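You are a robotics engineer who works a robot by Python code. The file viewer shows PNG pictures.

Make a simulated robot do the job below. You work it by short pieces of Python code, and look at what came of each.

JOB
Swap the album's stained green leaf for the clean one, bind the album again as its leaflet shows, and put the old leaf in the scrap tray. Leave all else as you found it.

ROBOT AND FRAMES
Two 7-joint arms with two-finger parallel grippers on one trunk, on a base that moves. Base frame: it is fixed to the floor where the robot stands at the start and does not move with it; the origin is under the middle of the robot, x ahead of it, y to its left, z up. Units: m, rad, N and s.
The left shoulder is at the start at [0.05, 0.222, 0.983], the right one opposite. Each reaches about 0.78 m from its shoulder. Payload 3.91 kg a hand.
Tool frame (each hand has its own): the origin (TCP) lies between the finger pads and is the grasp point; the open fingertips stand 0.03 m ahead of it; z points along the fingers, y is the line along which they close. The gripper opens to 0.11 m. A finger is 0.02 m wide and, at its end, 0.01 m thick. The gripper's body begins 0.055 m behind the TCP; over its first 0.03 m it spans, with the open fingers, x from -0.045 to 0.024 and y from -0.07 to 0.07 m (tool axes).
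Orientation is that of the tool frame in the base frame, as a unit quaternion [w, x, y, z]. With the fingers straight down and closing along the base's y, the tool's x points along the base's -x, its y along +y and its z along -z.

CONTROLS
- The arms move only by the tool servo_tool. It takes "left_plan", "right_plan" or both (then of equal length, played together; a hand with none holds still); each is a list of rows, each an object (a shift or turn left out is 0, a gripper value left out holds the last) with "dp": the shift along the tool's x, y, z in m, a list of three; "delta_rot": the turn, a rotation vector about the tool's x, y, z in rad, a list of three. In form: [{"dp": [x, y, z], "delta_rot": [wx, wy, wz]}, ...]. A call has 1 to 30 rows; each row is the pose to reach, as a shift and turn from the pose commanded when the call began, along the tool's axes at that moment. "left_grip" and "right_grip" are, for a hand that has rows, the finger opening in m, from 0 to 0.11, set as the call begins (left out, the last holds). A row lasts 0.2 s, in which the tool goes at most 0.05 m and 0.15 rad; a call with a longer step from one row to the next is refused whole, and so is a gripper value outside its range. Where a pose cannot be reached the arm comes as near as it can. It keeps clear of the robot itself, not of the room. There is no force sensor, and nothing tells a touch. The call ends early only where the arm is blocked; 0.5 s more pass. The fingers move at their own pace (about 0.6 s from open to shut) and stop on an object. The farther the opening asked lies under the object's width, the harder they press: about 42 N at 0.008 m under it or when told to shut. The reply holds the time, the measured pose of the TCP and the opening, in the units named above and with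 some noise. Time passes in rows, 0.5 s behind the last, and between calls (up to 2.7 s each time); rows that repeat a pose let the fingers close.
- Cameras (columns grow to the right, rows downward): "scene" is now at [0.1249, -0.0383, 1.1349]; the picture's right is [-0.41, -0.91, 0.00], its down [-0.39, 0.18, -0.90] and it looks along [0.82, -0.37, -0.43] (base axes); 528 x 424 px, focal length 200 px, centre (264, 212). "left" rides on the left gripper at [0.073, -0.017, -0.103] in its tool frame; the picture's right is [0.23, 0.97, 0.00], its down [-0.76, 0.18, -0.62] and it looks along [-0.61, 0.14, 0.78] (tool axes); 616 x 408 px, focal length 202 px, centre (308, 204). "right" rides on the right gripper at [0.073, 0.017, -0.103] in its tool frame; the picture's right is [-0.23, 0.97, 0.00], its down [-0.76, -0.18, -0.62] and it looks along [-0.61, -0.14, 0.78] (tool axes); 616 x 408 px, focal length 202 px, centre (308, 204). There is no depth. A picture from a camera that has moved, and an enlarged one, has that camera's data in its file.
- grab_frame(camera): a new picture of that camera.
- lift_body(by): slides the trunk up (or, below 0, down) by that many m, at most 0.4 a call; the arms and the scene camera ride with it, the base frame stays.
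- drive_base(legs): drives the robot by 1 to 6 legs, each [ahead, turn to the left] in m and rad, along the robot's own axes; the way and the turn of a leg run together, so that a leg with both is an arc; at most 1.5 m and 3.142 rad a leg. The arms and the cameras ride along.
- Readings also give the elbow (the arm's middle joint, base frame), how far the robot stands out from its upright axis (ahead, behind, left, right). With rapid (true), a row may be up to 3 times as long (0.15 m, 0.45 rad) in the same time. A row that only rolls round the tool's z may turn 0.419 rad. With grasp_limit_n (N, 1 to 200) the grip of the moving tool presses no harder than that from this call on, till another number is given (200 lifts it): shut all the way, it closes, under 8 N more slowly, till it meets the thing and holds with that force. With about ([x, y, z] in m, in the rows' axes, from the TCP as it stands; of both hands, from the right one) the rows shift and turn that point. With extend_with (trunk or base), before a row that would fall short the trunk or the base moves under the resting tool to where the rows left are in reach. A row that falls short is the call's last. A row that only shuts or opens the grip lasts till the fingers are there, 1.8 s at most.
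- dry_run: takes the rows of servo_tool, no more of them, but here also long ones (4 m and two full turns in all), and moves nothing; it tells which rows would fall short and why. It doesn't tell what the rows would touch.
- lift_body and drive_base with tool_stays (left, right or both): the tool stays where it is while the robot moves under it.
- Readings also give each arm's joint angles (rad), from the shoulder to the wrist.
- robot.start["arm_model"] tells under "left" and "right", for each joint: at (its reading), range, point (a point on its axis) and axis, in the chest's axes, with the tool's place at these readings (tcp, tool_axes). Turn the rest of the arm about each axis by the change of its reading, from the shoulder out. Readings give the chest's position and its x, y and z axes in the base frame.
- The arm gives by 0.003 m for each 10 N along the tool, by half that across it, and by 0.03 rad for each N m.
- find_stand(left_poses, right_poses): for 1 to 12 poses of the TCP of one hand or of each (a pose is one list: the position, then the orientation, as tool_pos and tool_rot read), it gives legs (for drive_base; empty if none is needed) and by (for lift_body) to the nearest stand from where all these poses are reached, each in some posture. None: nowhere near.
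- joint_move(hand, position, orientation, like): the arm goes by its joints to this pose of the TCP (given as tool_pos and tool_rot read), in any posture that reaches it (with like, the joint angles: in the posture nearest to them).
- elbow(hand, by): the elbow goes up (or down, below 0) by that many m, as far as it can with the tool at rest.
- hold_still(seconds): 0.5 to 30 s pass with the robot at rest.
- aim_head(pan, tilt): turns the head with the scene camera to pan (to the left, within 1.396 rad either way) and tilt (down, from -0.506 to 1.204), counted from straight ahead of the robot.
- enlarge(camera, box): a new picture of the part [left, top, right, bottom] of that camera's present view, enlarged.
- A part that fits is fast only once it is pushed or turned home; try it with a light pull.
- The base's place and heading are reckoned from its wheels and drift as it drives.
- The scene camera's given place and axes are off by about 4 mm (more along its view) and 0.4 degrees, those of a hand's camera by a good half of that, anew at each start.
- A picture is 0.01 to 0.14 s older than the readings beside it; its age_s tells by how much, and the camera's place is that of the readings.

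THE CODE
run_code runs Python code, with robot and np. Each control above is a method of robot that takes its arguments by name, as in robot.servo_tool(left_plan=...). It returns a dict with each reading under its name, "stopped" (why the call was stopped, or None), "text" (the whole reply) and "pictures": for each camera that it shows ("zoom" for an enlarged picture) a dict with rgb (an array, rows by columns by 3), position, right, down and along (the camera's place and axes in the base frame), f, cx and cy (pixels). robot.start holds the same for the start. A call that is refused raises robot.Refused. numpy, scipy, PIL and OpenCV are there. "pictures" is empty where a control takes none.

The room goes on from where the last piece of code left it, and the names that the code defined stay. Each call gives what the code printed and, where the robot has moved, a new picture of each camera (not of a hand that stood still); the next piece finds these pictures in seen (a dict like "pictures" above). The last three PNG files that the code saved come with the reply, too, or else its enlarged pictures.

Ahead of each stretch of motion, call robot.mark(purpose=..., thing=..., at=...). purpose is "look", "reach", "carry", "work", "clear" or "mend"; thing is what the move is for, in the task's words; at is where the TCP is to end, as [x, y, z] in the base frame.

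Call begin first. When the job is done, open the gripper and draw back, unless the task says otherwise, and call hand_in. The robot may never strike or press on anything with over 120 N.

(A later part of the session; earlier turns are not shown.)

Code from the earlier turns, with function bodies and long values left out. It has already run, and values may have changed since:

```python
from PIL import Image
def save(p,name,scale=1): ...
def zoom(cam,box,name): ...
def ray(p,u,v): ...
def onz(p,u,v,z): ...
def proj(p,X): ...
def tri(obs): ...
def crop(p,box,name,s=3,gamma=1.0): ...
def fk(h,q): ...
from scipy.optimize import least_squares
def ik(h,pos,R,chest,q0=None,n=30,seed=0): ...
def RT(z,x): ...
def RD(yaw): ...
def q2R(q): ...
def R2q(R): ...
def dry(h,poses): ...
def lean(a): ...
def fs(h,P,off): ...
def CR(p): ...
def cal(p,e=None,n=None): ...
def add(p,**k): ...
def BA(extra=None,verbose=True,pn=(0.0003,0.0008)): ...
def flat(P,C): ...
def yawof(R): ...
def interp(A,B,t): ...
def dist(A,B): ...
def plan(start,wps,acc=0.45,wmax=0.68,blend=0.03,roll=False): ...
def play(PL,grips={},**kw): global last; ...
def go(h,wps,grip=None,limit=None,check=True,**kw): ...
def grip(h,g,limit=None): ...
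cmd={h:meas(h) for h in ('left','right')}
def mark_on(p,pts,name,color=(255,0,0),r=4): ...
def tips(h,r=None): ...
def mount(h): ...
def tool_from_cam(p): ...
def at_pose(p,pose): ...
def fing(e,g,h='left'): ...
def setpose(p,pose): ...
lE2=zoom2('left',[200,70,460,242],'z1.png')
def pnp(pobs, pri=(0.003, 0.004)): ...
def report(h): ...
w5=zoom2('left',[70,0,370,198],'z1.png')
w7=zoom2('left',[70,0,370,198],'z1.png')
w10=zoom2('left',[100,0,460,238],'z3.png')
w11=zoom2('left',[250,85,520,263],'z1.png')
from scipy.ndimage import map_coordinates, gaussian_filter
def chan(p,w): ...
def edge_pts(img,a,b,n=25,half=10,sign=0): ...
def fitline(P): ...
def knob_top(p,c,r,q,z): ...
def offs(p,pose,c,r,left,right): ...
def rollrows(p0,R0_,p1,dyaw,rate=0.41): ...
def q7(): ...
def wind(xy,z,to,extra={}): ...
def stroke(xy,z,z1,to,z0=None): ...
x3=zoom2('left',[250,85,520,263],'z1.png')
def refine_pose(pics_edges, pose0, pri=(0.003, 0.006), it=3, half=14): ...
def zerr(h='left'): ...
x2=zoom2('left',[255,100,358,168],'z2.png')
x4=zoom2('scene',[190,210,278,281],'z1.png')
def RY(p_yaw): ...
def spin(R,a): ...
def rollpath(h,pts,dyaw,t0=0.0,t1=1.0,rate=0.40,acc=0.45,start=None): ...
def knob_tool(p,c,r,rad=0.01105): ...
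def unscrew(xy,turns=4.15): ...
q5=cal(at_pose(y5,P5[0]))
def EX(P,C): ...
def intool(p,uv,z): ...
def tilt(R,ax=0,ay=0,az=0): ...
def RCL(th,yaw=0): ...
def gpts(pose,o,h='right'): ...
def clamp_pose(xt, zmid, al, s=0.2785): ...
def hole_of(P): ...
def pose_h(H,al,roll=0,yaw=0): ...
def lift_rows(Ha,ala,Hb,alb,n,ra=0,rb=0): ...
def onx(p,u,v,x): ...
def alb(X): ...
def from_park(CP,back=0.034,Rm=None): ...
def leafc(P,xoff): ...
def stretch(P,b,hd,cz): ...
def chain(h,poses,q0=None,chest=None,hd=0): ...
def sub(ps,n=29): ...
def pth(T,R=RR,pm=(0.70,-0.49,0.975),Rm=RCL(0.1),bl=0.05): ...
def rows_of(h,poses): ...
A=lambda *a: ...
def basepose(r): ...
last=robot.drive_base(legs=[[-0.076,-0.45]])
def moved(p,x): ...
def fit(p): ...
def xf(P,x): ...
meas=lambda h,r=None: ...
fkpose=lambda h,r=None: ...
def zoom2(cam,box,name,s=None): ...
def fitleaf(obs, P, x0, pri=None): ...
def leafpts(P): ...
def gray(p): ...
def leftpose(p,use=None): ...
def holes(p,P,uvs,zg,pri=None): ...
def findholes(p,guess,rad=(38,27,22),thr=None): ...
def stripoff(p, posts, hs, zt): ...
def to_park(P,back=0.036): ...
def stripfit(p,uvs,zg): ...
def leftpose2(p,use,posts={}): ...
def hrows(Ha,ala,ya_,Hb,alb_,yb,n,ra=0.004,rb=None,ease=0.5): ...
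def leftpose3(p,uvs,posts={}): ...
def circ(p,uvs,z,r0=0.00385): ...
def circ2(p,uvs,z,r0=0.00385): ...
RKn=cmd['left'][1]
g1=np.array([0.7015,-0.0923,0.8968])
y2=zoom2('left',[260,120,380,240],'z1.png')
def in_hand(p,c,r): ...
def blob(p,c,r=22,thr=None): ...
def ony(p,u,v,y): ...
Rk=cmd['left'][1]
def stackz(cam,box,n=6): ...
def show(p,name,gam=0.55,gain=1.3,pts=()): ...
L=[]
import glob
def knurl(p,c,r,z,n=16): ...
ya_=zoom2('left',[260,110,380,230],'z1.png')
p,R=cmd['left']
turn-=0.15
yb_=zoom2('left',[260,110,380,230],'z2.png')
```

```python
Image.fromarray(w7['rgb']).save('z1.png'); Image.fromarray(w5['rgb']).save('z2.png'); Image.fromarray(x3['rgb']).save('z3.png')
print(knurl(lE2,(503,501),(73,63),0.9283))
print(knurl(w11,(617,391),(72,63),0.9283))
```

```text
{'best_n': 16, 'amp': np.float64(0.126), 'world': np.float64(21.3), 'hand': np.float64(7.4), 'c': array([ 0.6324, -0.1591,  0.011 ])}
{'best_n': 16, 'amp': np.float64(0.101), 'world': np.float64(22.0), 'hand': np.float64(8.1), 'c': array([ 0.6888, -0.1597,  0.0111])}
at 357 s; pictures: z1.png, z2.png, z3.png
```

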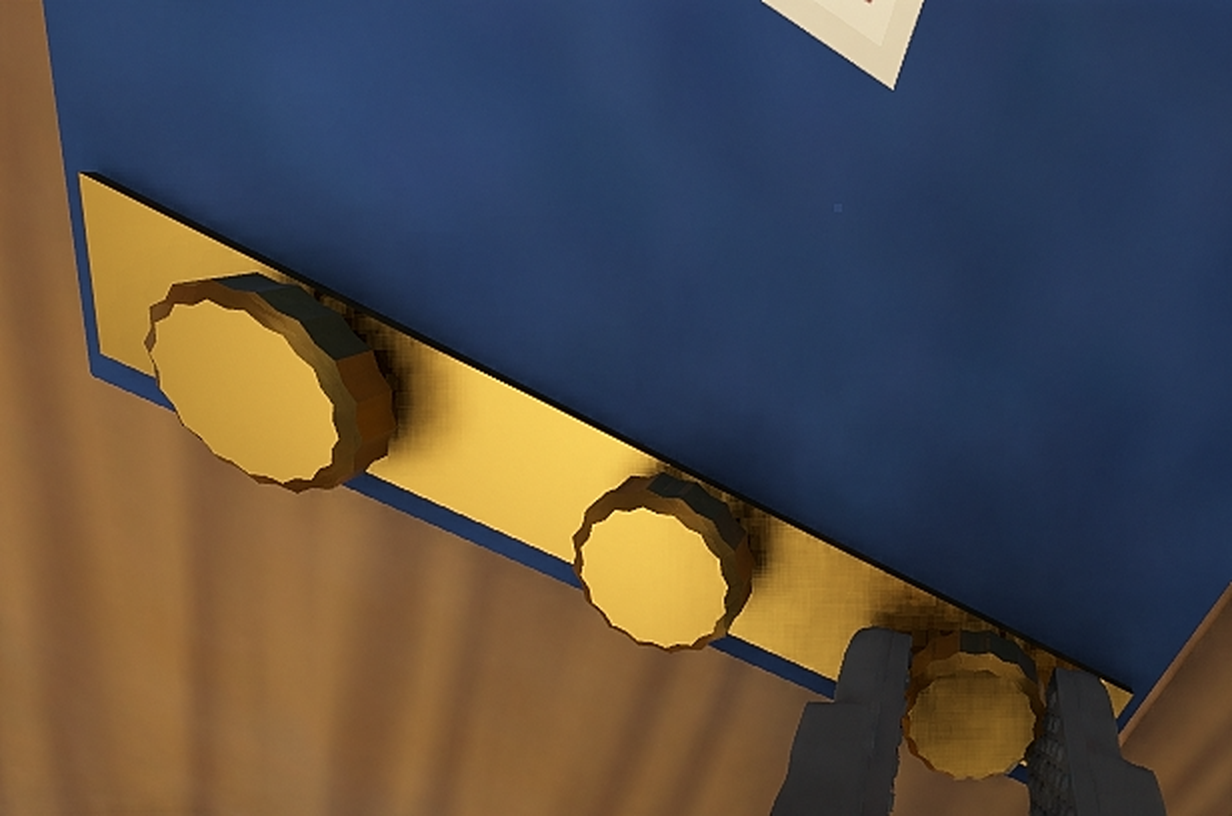

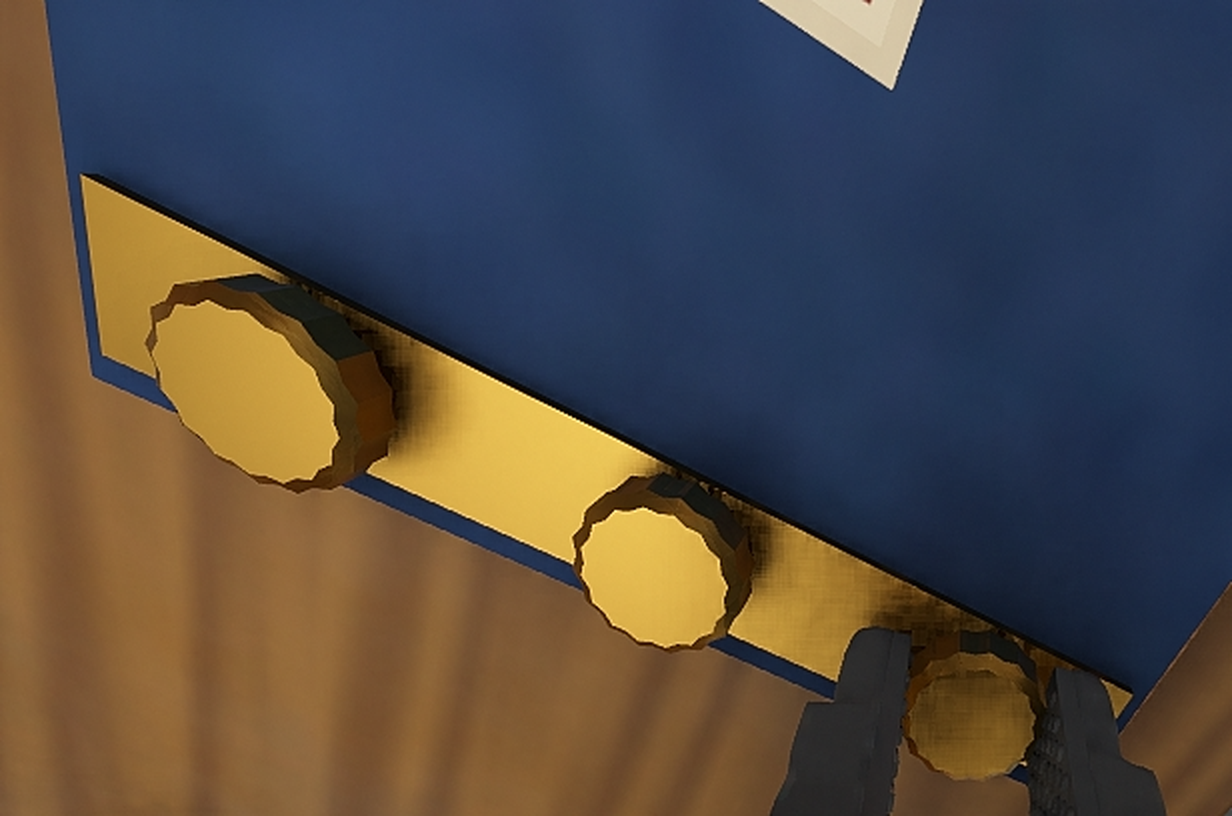

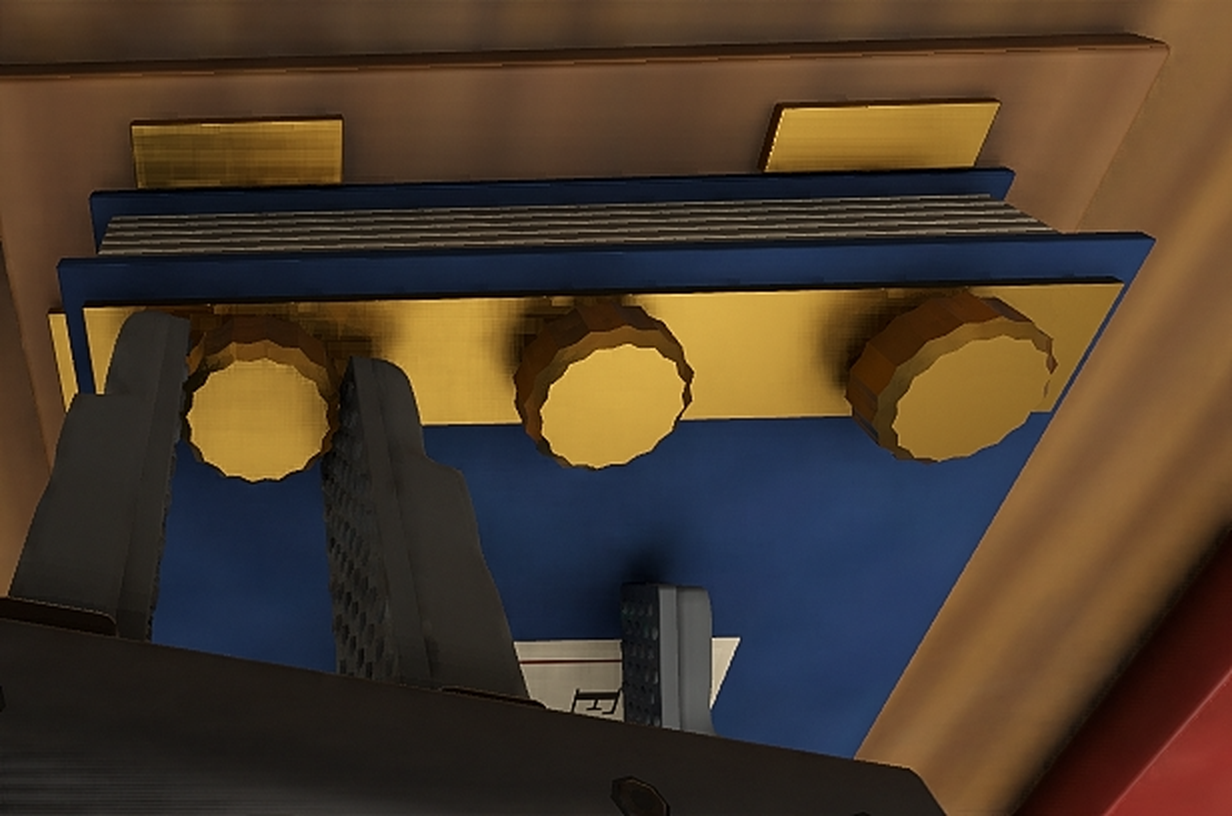

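```python
def edgeline(p,a,b,z,w=7,skip=()):
    """bright-strip edge between picture points a and b -> points on plane z"""
    img=chan(p,[0.6,0.4,-0.3]); q=cal(p); a=np.array(a,float); b=np.array(b,float); t=(b-a)/np.linalg.norm(b-a); n=np.array([-t[1],t[0]]); out=[]
    for k in np.linspace(0,1,25):
        c=a+(b-a)*k; s=np.linspace(-w,w,141); pr=map_coordinates(img,(c[None]+s[:,None]*n-0.5)[:,::-1].T,order=1); g=np.abs(np.gradient(pr)); j=np.argmax(g)
        out.append(onz(q,*(c+s[j]*n),z)[:2])
    return np.array(out)
def yat(P,x): k=np.polyfit(P[:,0],P[:,1],1); return np.polyval(k,x)
zs=0.9134
V={'w7':(w7,[((420,342),(620,442))],[((380,478),(560,560))],((652,575),(72,68))),
   'w11':(w11,[((420,294),(500,289)),((720,273),(850,264))],[((440,420),(520,415)),((710,402),(850,393))],((617,391),(72,63))),
   'x3':(x3,[((420,299),(500,297)),((720,292),(820,290))],[((440,424),(520,422)),((710,418),(840,416))],((613,405),(70,61)))}
for k,(p,e1,e2,(c,r)) in V.items():
    A1=np.vstack([edgeline(p,a,b,zs) for a,b in e1]); A2=np.vstack([edgeline(p,a,b,zs) for a,b in e2])
    for z in (0.9283,0.9290,0.9298):
        s,e=knob_top(p,c,r,cal(p),z); y1_,y2_=sorted([yat(A1,s[0]),yat(A2,s[0])])
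        print(k,z,'width',round((y2_-y1_)*1e3,2),'knob off centre',round((s[1]-(y1_+y2_)/2)*1e3,2),'r',round(s[2]*1e3,2),round(e*1e3,2))
```

```text
w7 0.9283 width 23.93 knob off centre 0.41 r 10.96 0.84
w7 0.929 width 23.93 knob off centre 0.04 r 10.9 0.83
w7 0.9298 width 23.93 knob off centre -0.39 r 10.83 0.83
w11 0.9283 width 24.01 knob off centre -0.28 r 11.09 0.41
w11 0.929 width 24.01 knob off centre 0.14 r 11.03 0.41
w11 0.9298 width 24.02 knob off centre 0.61 r 10.96 0.4
x3 0.9283 width 24.35 knob off centre -0.7 r 11.22 0.49
x3 0.929 width 24.35 knob off centre -0.29 r 11.16 0.49
x3 0.9298 width 24.35 knob off centre 0.19 r 11.09 0.48
at 357 s; pictures: none, as the robot has not moved
```

```python
def ktop(p,c0,z,r0=0.011,w=0.0011,it=3,dbg=None):
    q=cal(p); img=chan(p,[0.5,0.5,0]); c=onz(q,*c0,z)[:2]
    for _ in range(it):
        pts=[]
        for a in np.linspace(0,2*np.pi,192,endpoint=False):
            d=np.array([np.cos(a),np.sin(a)]); s=np.linspace(r0-w,r0+w,89); uv=np.array([proj(q,np.r_[c+d*t,z]) for t in s[[0,-1]]]); uv=uv[0]+(uv[1]-uv[0])*np.linspace(0,1,89)[:,None]
            g=-np.gradient(map_coordinates(img,(uv-0.5)[:,::-1].T,order=1)); j=np.argmax(g)
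            if g[j]>0.6: pts.append(c+d*s[j])
        pts=np.array(pts); S=least_squares(lambda x:np.linalg.norm(pts-x[:2],axis=1)-x[2],np.r_[c,r0],loss='soft_l1',f_scale=0.0002,x_scale=0.001); c=S.x[:2]
    return S.x,np.std(S.fun),len(pts)
for k,(p,e1,e2,(c,r)) in V.items():
    A1=np.vstack([edgeline(p,a,b,zs) for a,b in e1]); A2=np.vstack([edgeline(p,a,b,zs) for a,b in e2])
    for z in (0.9283,0.9298):
        s,e,n=ktop(p,c,z); y1_,y2_=sorted([yat(A1,s[0]),yat(A2,s[0])])
        print(k,z,'width',round((y2_-y1_)*1e3,2),'knob off centre',round((s[1]-(y1_+y2_)/2)*1e3,2),'r',round(s[2]*1e3,2),round(e*1e3,2),n)
yc_=zoom2('left',[270,125,450,245],'z1.png')
```

```text
w7 0.9283 width 23.93 knob off centre 0.51 r 11.0 0.2 192
w7 0.9298 width 23.93 knob off centre -0.29 r 10.87 0.19 192
w11 0.9283 width 24.01 knob off centre -0.35 r 11.07 0.2 192
w11 0.9298 width 24.02 knob off centre 0.54 r 10.94 0.2 192
x3 0.9283 width 24.35 knob off centre -0.84 r 11.29 0.2 192
x3 0.9298 width 24.35 knob off centre 0.05 r 11.16 0.2 192
at 357 s; pictures: z1.png
```

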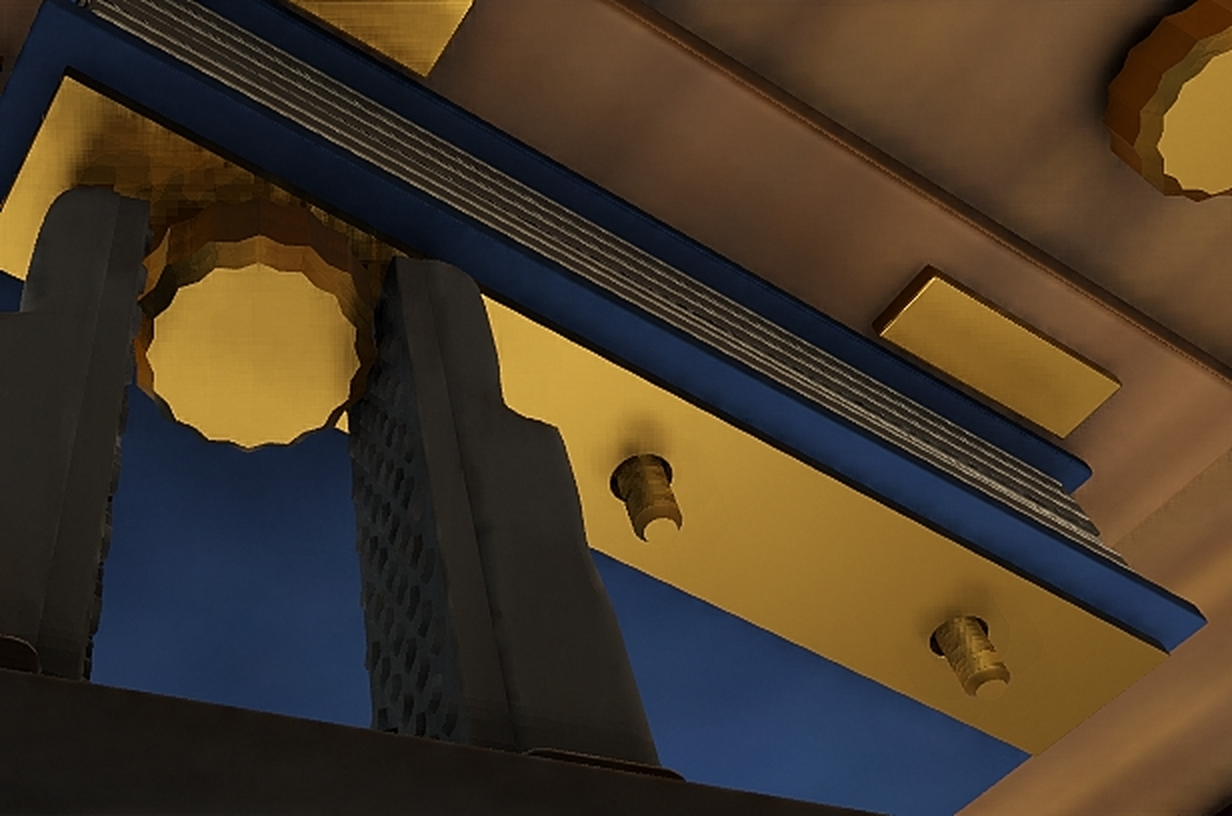

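```python
Image.fromarray(x2['rgb']).save('z1.png'); Image.fromarray(x4['rgb']).save('z2.png'); Image.fromarray(q5['rgb']).save('z3.png')
```

```text
at 357 s; pictures: z1.png, z2.png, z3.png
```

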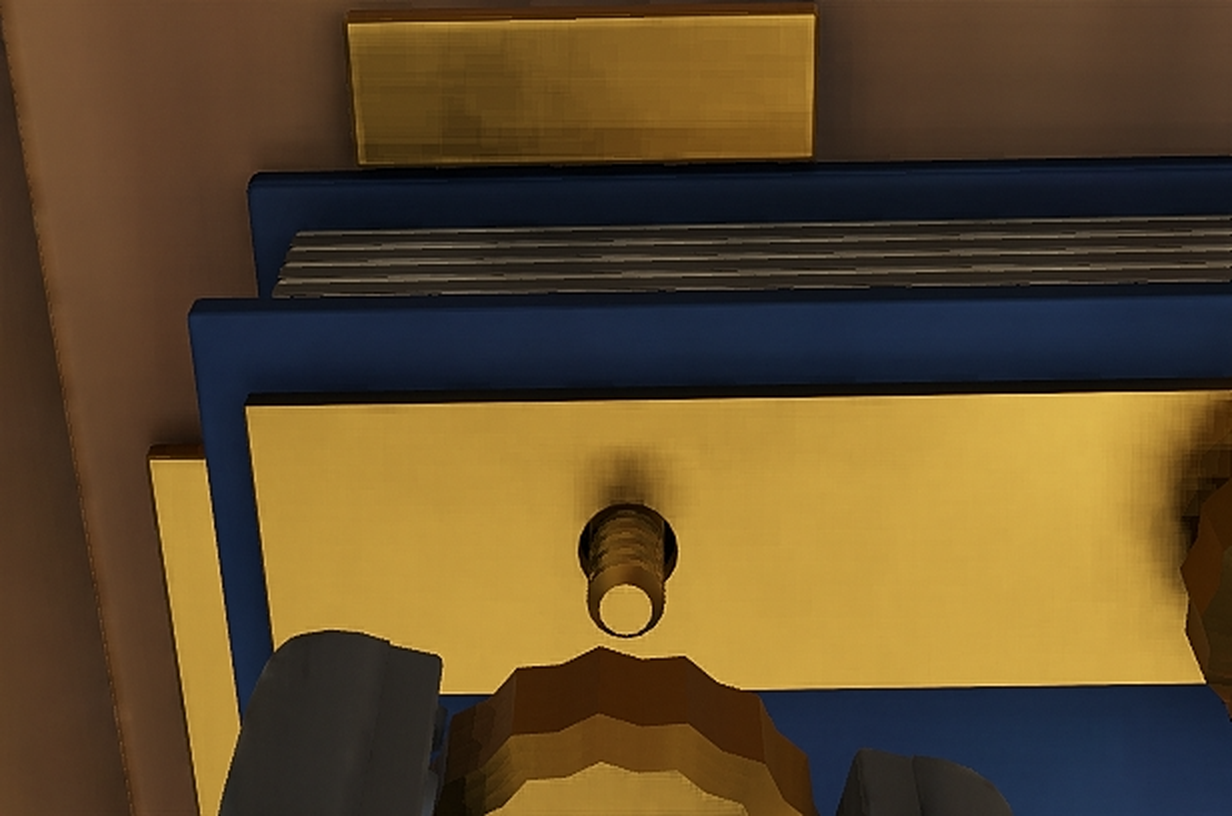

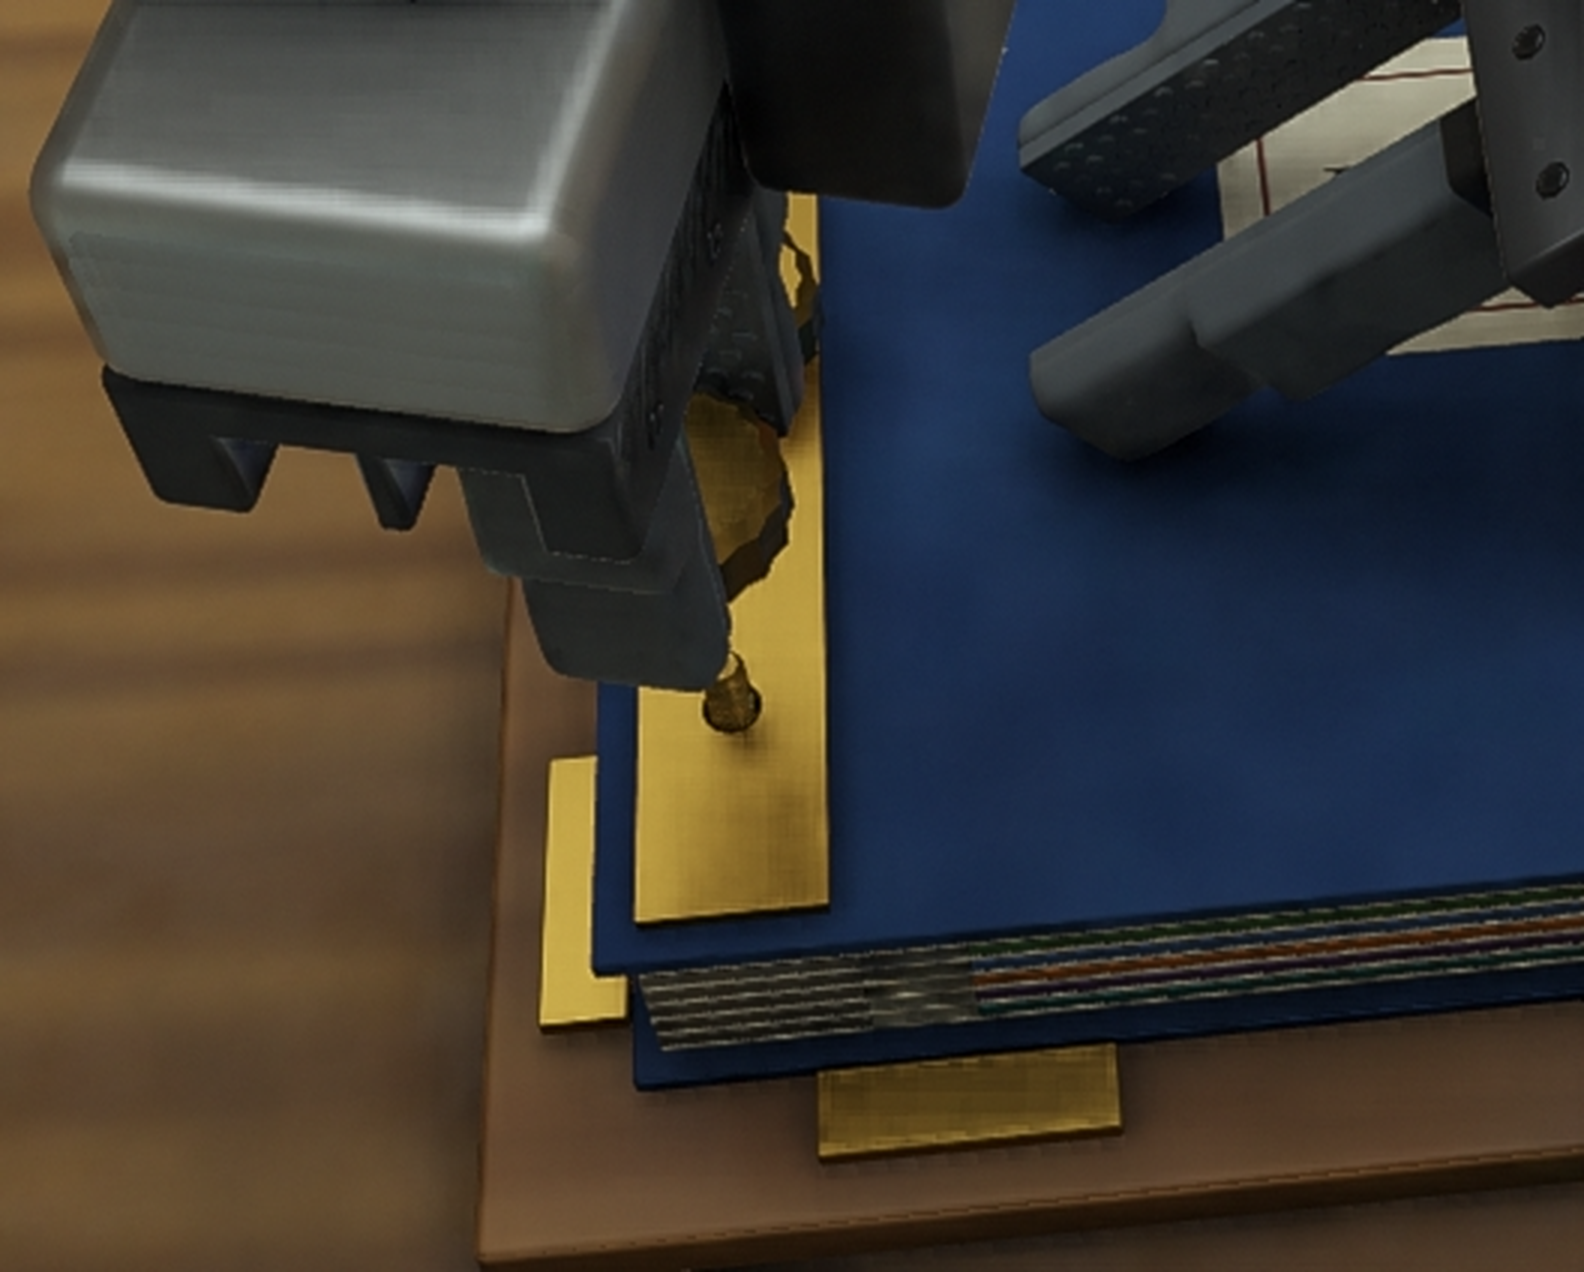

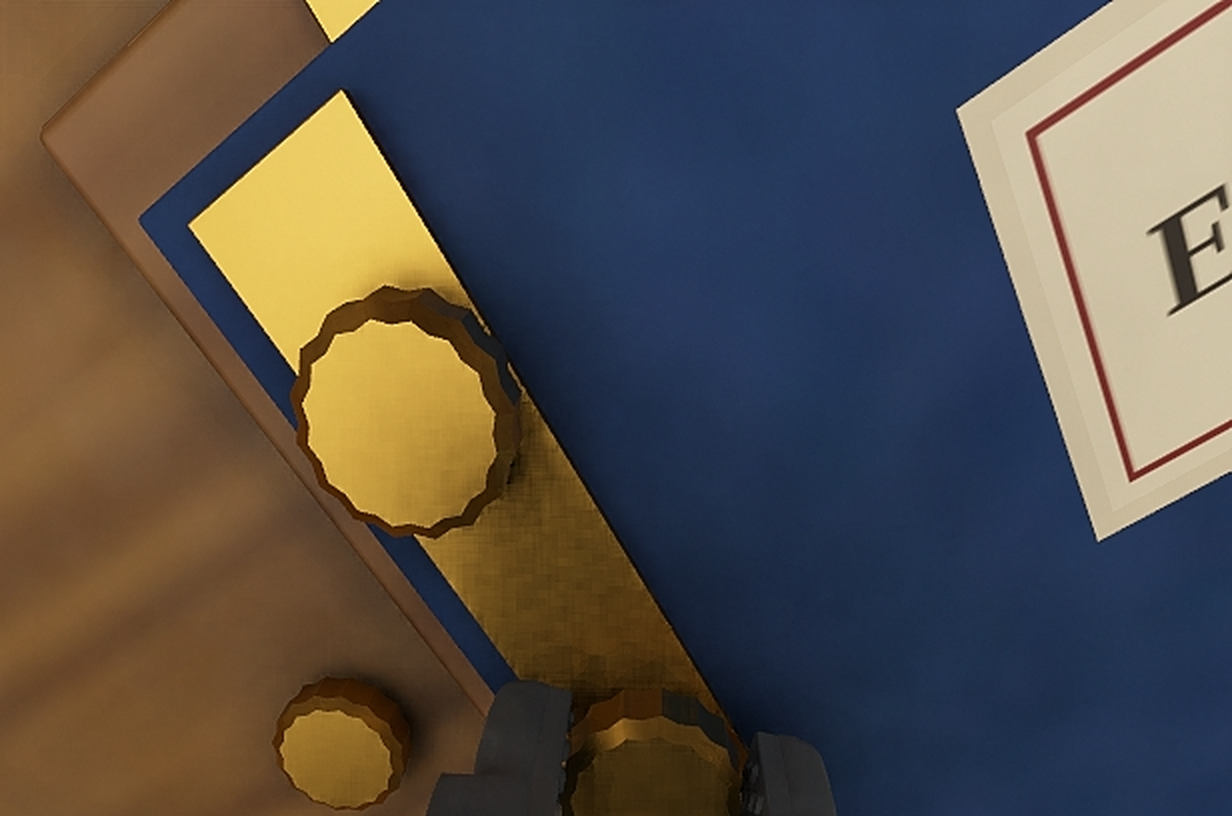

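```python
sv=cmd['left']; cmd['left']=(g1,RKn)
k0=knurl(y2,(527,377),(103,90),g1[2]-0.021); cmd['left']=sv
yaw1=np.degrees(np.arctan2(Rk[1,0],Rk[0,0]))
print(k0,yaw1,'phase at thread start',(k0['hand']+yaw1)%22.5,'now 1.4')
print(last['left_joint angles'],np.degrees(np.arctan2(sv[1][1,0],sv[1][0,0])), np.degrees(np.arctan2(RKn[1,0],RKn[0,0])))
```

```text
{'best_n': 16, 'amp': np.float64(0.121), 'world': np.float64(0.0), 'hand': np.float64(1.1), 'c': array([ 0.7015, -0.0922,  0.0109])} 92.38392534604361 phase at thread start 3.4839253460436055 now 1.4
[1.478, 0.389, -1.758, 1.897, -1.73, 1.391, -2.937] 103.85369856796376 -91.13445643435905
at 357 s; pictures: none, as the robot has not moved
```

```python
def yawof(R): return np.arctan2(R[1,0],R[0,0])
def to_knob(g):
    p,R=cmd['left']
    dy=(yawof(RKn)-yawof(R))%(2*np.pi)
    ps=rollpath('left',[(np.r_[p[:2],0.985],0.15,0.015),(np.r_[g[:2],0.975],0.2,0.03),(np.r_[g[:2],0.925],0.15,0.01),(g,0.07)],dy,t0=0.1,t1=0.75,rate=0.40)
    return [(p,R)]+ps,dy
g2=np.array([0.7500,-0.0929,0.8968])
ps,dy=to_knob(g2); print(dy,len(ps))
for p,R in ps: print(np.round(p,4),round(np.degrees(yawof(R))))
print(dry('left',ps))
```

```text
2.8800000000000017 15
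[ 0.6337 -0.16    0.948 ] 104
[ 0.6337 -0.16    0.9537] 104
[ 0.635  -0.1593  0.9641] 113
[ 0.6378 -0.1576  0.9803] 131
[ 0.6574 -0.1463  0.9819] 150
[ 0.6792 -0.1337  0.9811] 168
[ 0.7013 -0.121   0.9792] -174
[ 0.723  -0.1085  0.9761] -155
[ 0.7412 -0.098   0.9694] -137
[ 0.7478 -0.0942  0.9513] -119
[ 0.75   -0.0929  0.9343] -100
[ 0.75   -0.0929  0.9188] -91
[ 0.75   -0.0929  0.9094] -91
[ 0.75   -0.0929  0.9023] -91
[ 0.75   -0.0929  0.8968] -91
every row is in reach
at 357 s; pictures: scene
```

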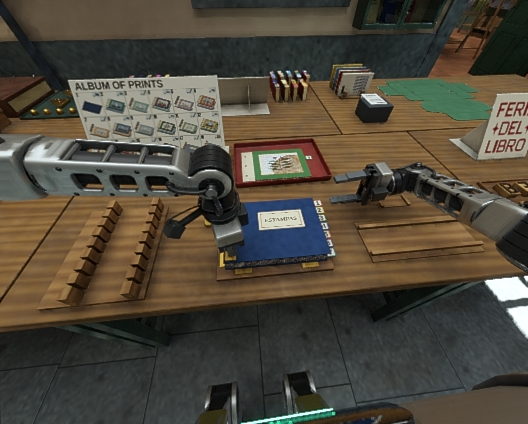

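```python
robot.mark(purpose='reach',thing='second knob',at=g2.tolist())
play({'left':[ps[0]]+ps},{'left':0.035},rapid=True)
y2=zoom2('left',[260,120,380,240],'z1.png')
y5=zoom2('right',[298,144,338,172],'z2.png')
```

```text
left t 361.2 cmd [ 0.75   -0.0929  0.8968] err [-3.1 -0.1 -1.8] fk err [-1.8 -1.8 -0.7] mrad [1.4 1.4 1.1] [ 1.   2.4 -0.2] open 0.0352 
    q [1.351, 0.447, -1.689, 1.45, -1.745, 1.34, -0.555] elbow [0.5884, 0.1396, 1.1554] chest z 1.2186
at 361 s; pictures: scene, left, z1.png, z2.png
```

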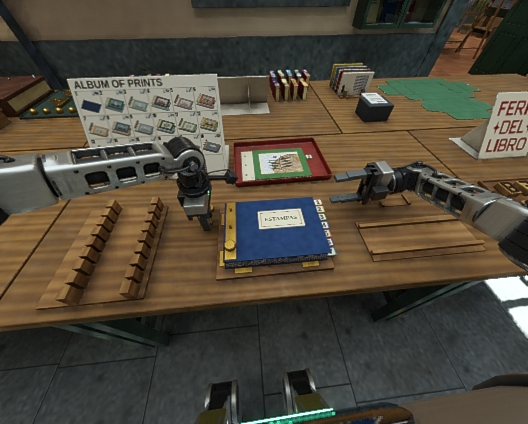

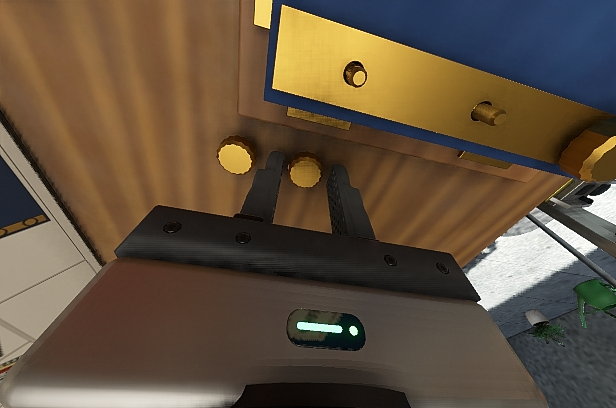

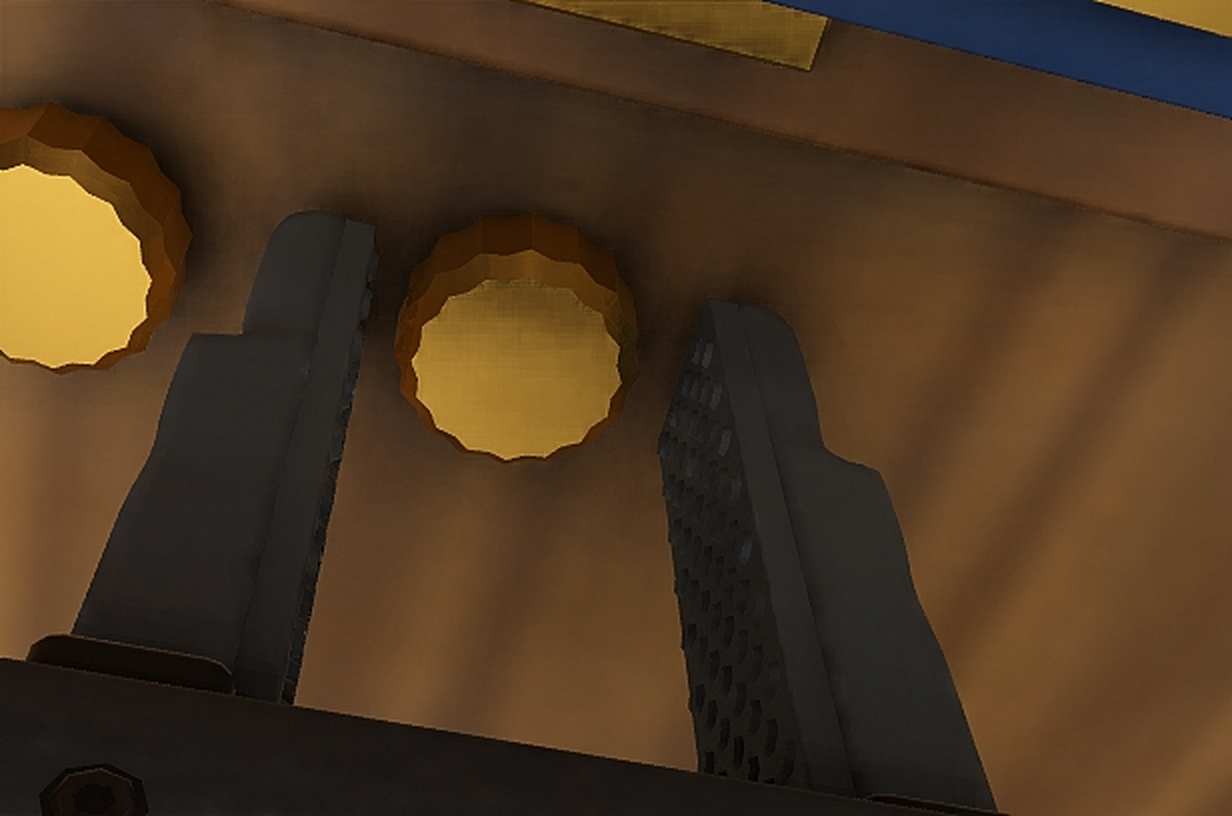

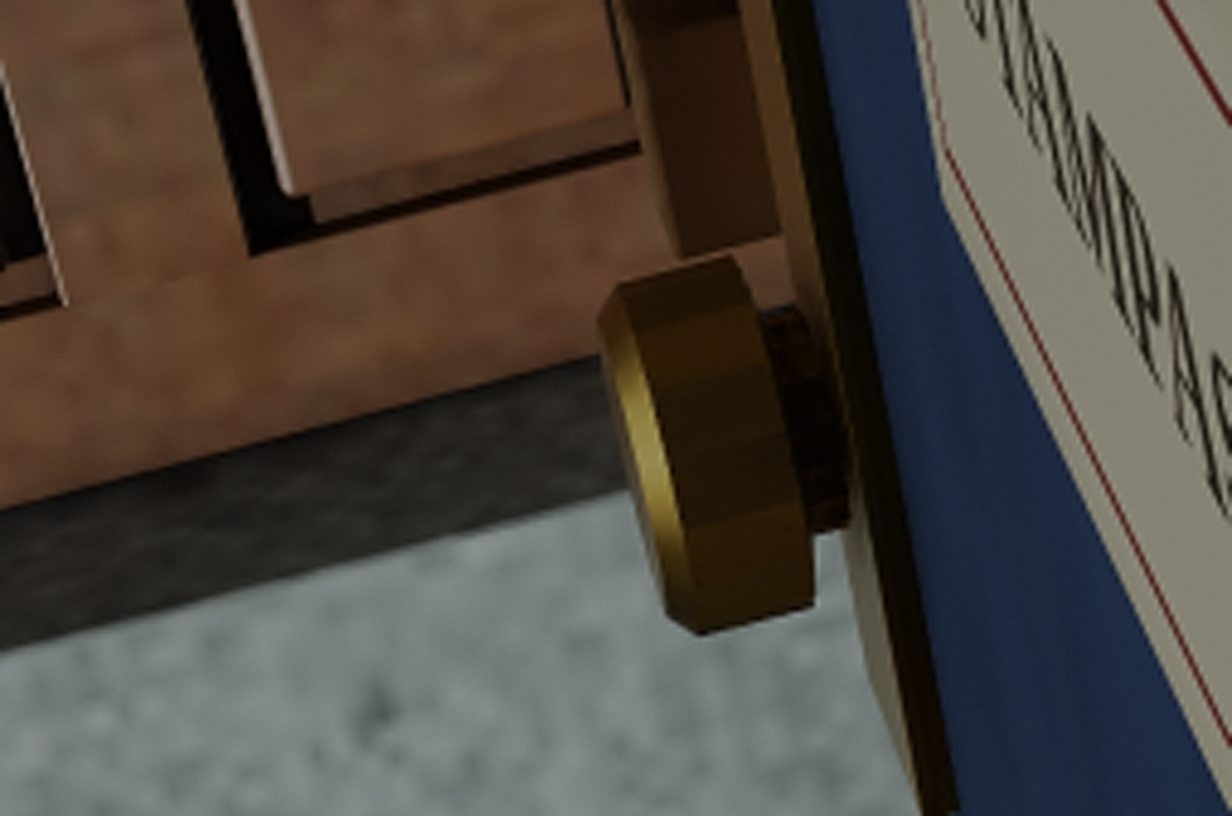

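```python
s,e,n=ktop(y2,(517,370),g2[2]-0.021); print(s,s[:2]-g2[:2])
assert np.linalg.norm(s[:2]-g2[:2])<0.002
g2b=np.r_[s[:2],g2[2]]
play({'left':[(g2b,RKn),(g2b,RKn)]},{'left':0.012})
y2=zoom2('left',[260,120,380,240],'z1.png'); in_hand(y2,(527,377),(103,90))
assert 0.023<last['left_opening']<0.027
H2=np.array([0.6895,-0.1614,0.992])
robot.mark(purpose='carry',thing='second knob',at=[0.6895,-0.1614,0.954])
ps=rollpath('left',[(np.r_[g2b[:2],0.975],0.18,0.03),(H2,0.18)],2.72-q7(),t0=0.2,t1=1.0,rate=0.40)
t=dry('left',ps); print(t); assert 'every row' in t
play({'left':ps},{},rapid=True)
y3=zoom2('left',[260,100,380,220],'z1.png')
y5=zoom2('right',[292,127,332,155],'z2.png')
```

```text
[ 0.7511 -0.0937  0.0109] [ 0.0011 -0.0008]
left t 361.7 cmd [ 0.7511 -0.0937  0.8968] err [-3.1 -1.  -0.5] fk err [-2.3 -1.9 -0.8] mrad [1.4 1.4 1.1] [1.  2.7 0.9] open 0.025 
    q [1.351, 0.443, -1.689, 1.445, -1.744, 1.34, -0.555] elbow [0.5882, 0.1367, 1.1585] chest z 1.2186 
0.018 tool xy mm [ 2.2  -0.47] r 10.62 0.23
0.019 tool xy mm [ 1.63 -0.34] r 10.7 0.23
0.02 tool xy mm [ 1.05 -0.21] r 10.79 0.23
0.021 tool xy mm [ 0.47 -0.08] r 10.87 0.23
0.022 tool xy mm [-0.1   0.05] r 10.96 0.23
every row is in reach
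left t 364.8 cmd [ 0.6895 -0.1614  0.992 ] err [ 0.  -1.6 -1.3] fk err [ 0.2 -0.3 -0.8] mrad [ 0.   0.  -6.4] [-0.9 -0.9 -6.4] open 0.0247 
    q [1.395, 0.365, -1.496, 1.7, -1.733, 1.602, 3.005] elbow [0.5991, 0.1147, 1.1749] chest z 1.2235
at 365 s; pictures: scene, left, z1.png, z2.png
```

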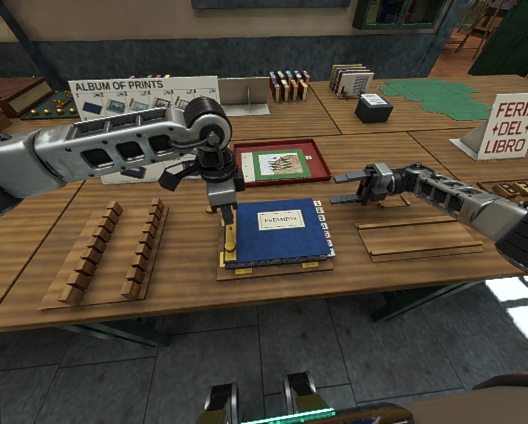

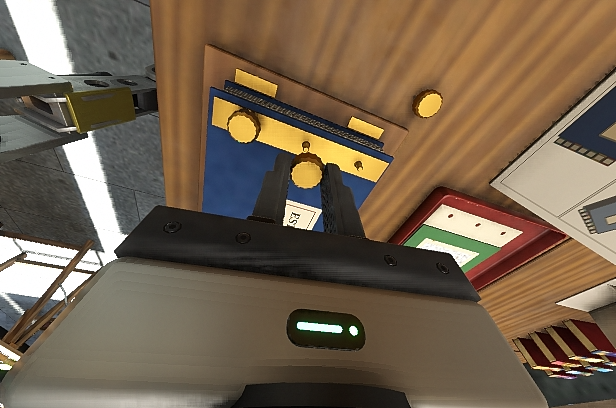

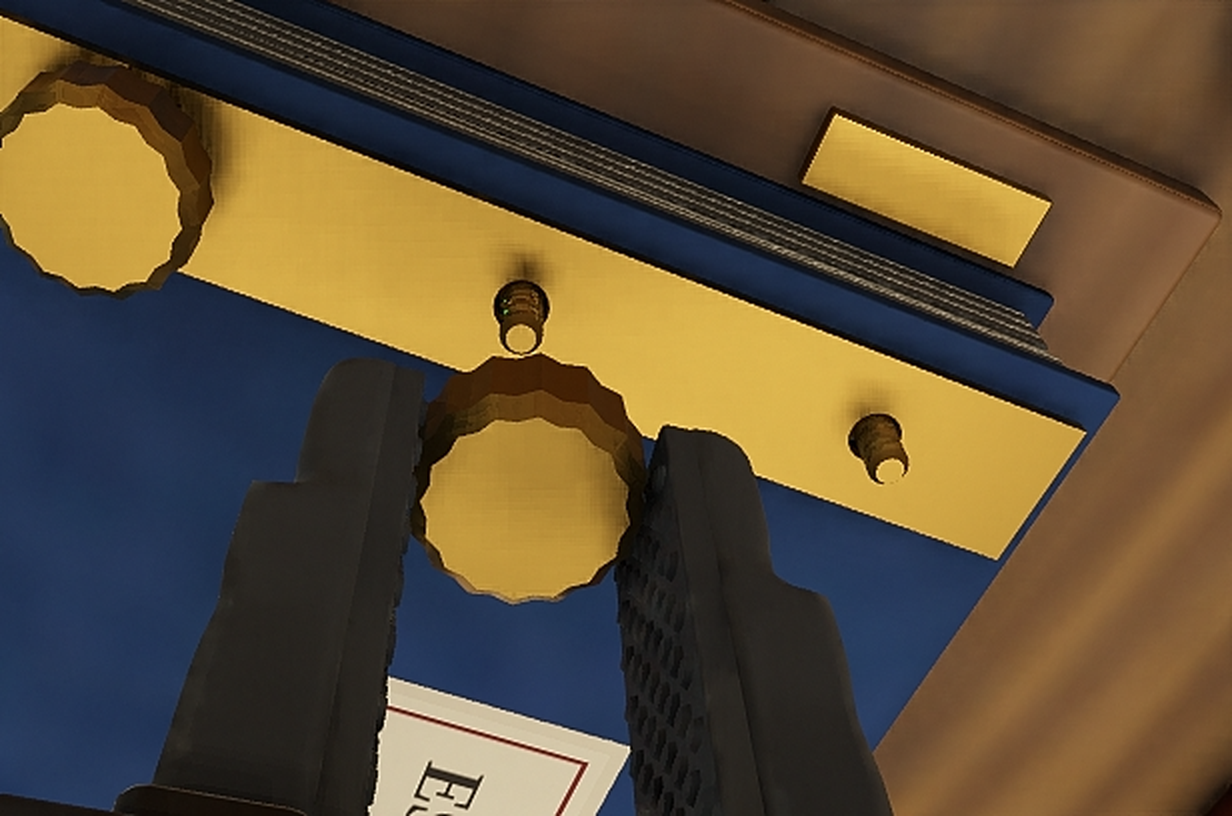

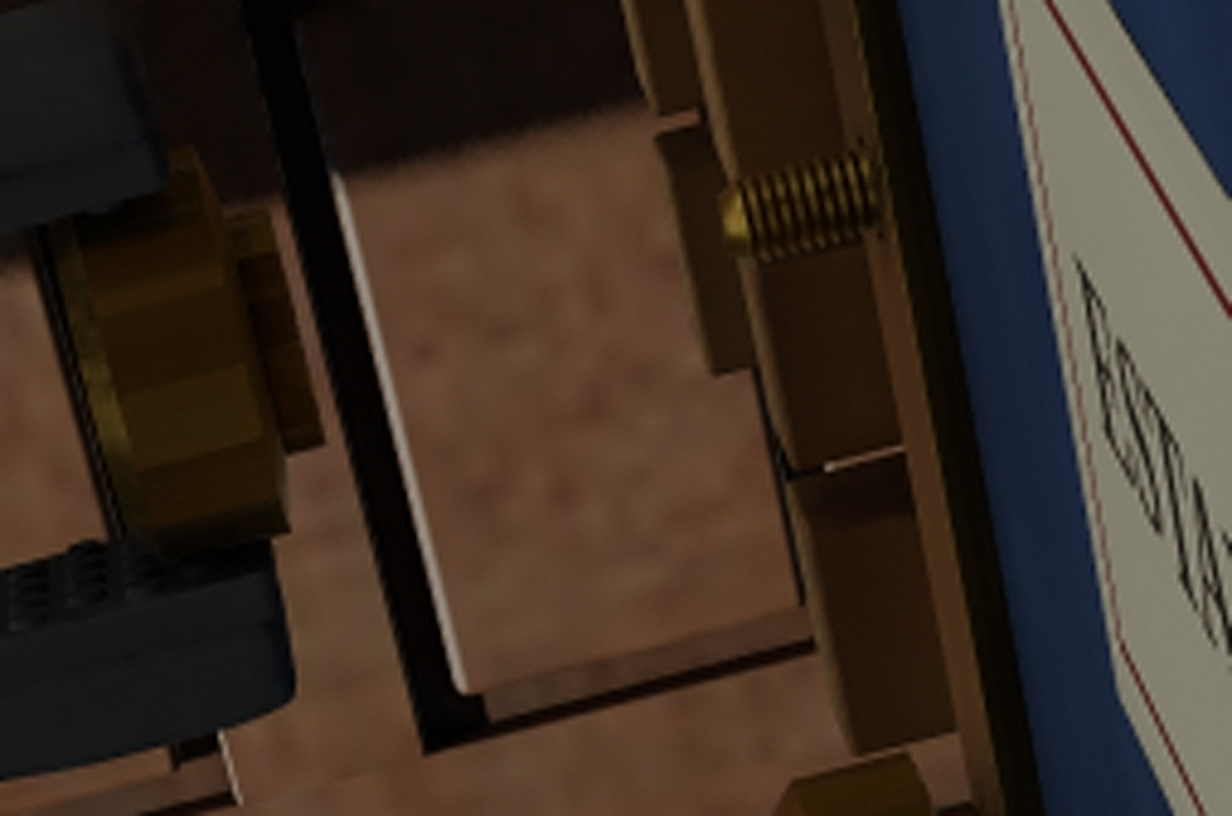

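```python
in_hand(y3,(526,509),(103,90))
q=cal(y3)
for z in (0.9232,0.9242,0.9252):
    a=onz(q,521,339,z); b=onz(q,890,470,z); print(z,a,b,np.linalg.norm(a-b))
q=cal(y5); print('post',ony(q,724,224,-0.1606),'collar',ony(q,297,325,-0.1606))
print(knurl(y3,(526,509),(103,90),0.992-0.0215))
```

```text
0.018 tool xy mm [ 2.26 -0.52] r 10.69 0.22
0.019 tool xy mm [ 1.69 -0.4 ] r 10.77 0.22
0.02 tool xy mm [ 1.11 -0.27] r 10.86 0.22
0.021 tool xy mm [ 0.54 -0.14] r 10.94 0.22
0.022 tool xy mm [-0.04 -0.01] r 11.03 0.23
0.9232 [ 0.689  -0.1624  0.9232] [ 0.7455 -0.1632  0.9232] 0.05651968201246968
0.9242 [ 0.6888 -0.1619  0.9242] [ 0.745  -0.1628  0.9242] 0.056197890964215576
0.9252 [ 0.6887 -0.1615  0.9252] [ 0.7446 -0.1624  0.9252] 0.05587609991596136
post [ 0.6885 -0.1606  0.9243] collar [ 0.6895 -0.1606  0.9549]
{'best_n': 16, 'amp': np.float64(0.12), 'world': np.float64(12.6), 'hand': np.float64(6.1), 'c': array([ 0.6894, -0.1612,  0.011 ])}
at 365 s; pictures: none, as the robot has not moved
```

```python
KX2=np.array([0.6888,-0.1619]); Rk=cmd['left'][1]
go('left',[(np.r_[KX2,0.969],Rk,0.07,0.004),(np.r_[KX2,0.9550],Rk,0.02)])
y3=zoom2('left',[260,110,380,230],'z1.png')
y5=zoom2('right',[296,121,336,149],'z2.png')
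```

```text
left t 366.2 cmd [ 0.6888 -0.1619  0.955 ] err [-1.3 -0.   0. ] fk err [-0.1 -0.5  0.1] mrad [2.8 0.2 0.7] [ 0.7  0.1 -0.4] open 0.0247 
    q [1.335, 0.358, -1.538, 1.676, -1.796, 1.545, 3.002] elbow [0.5934, 0.111, 1.1532] chest z 1.2234
at 366 s; pictures: scene, left, z1.png, z2.png
```

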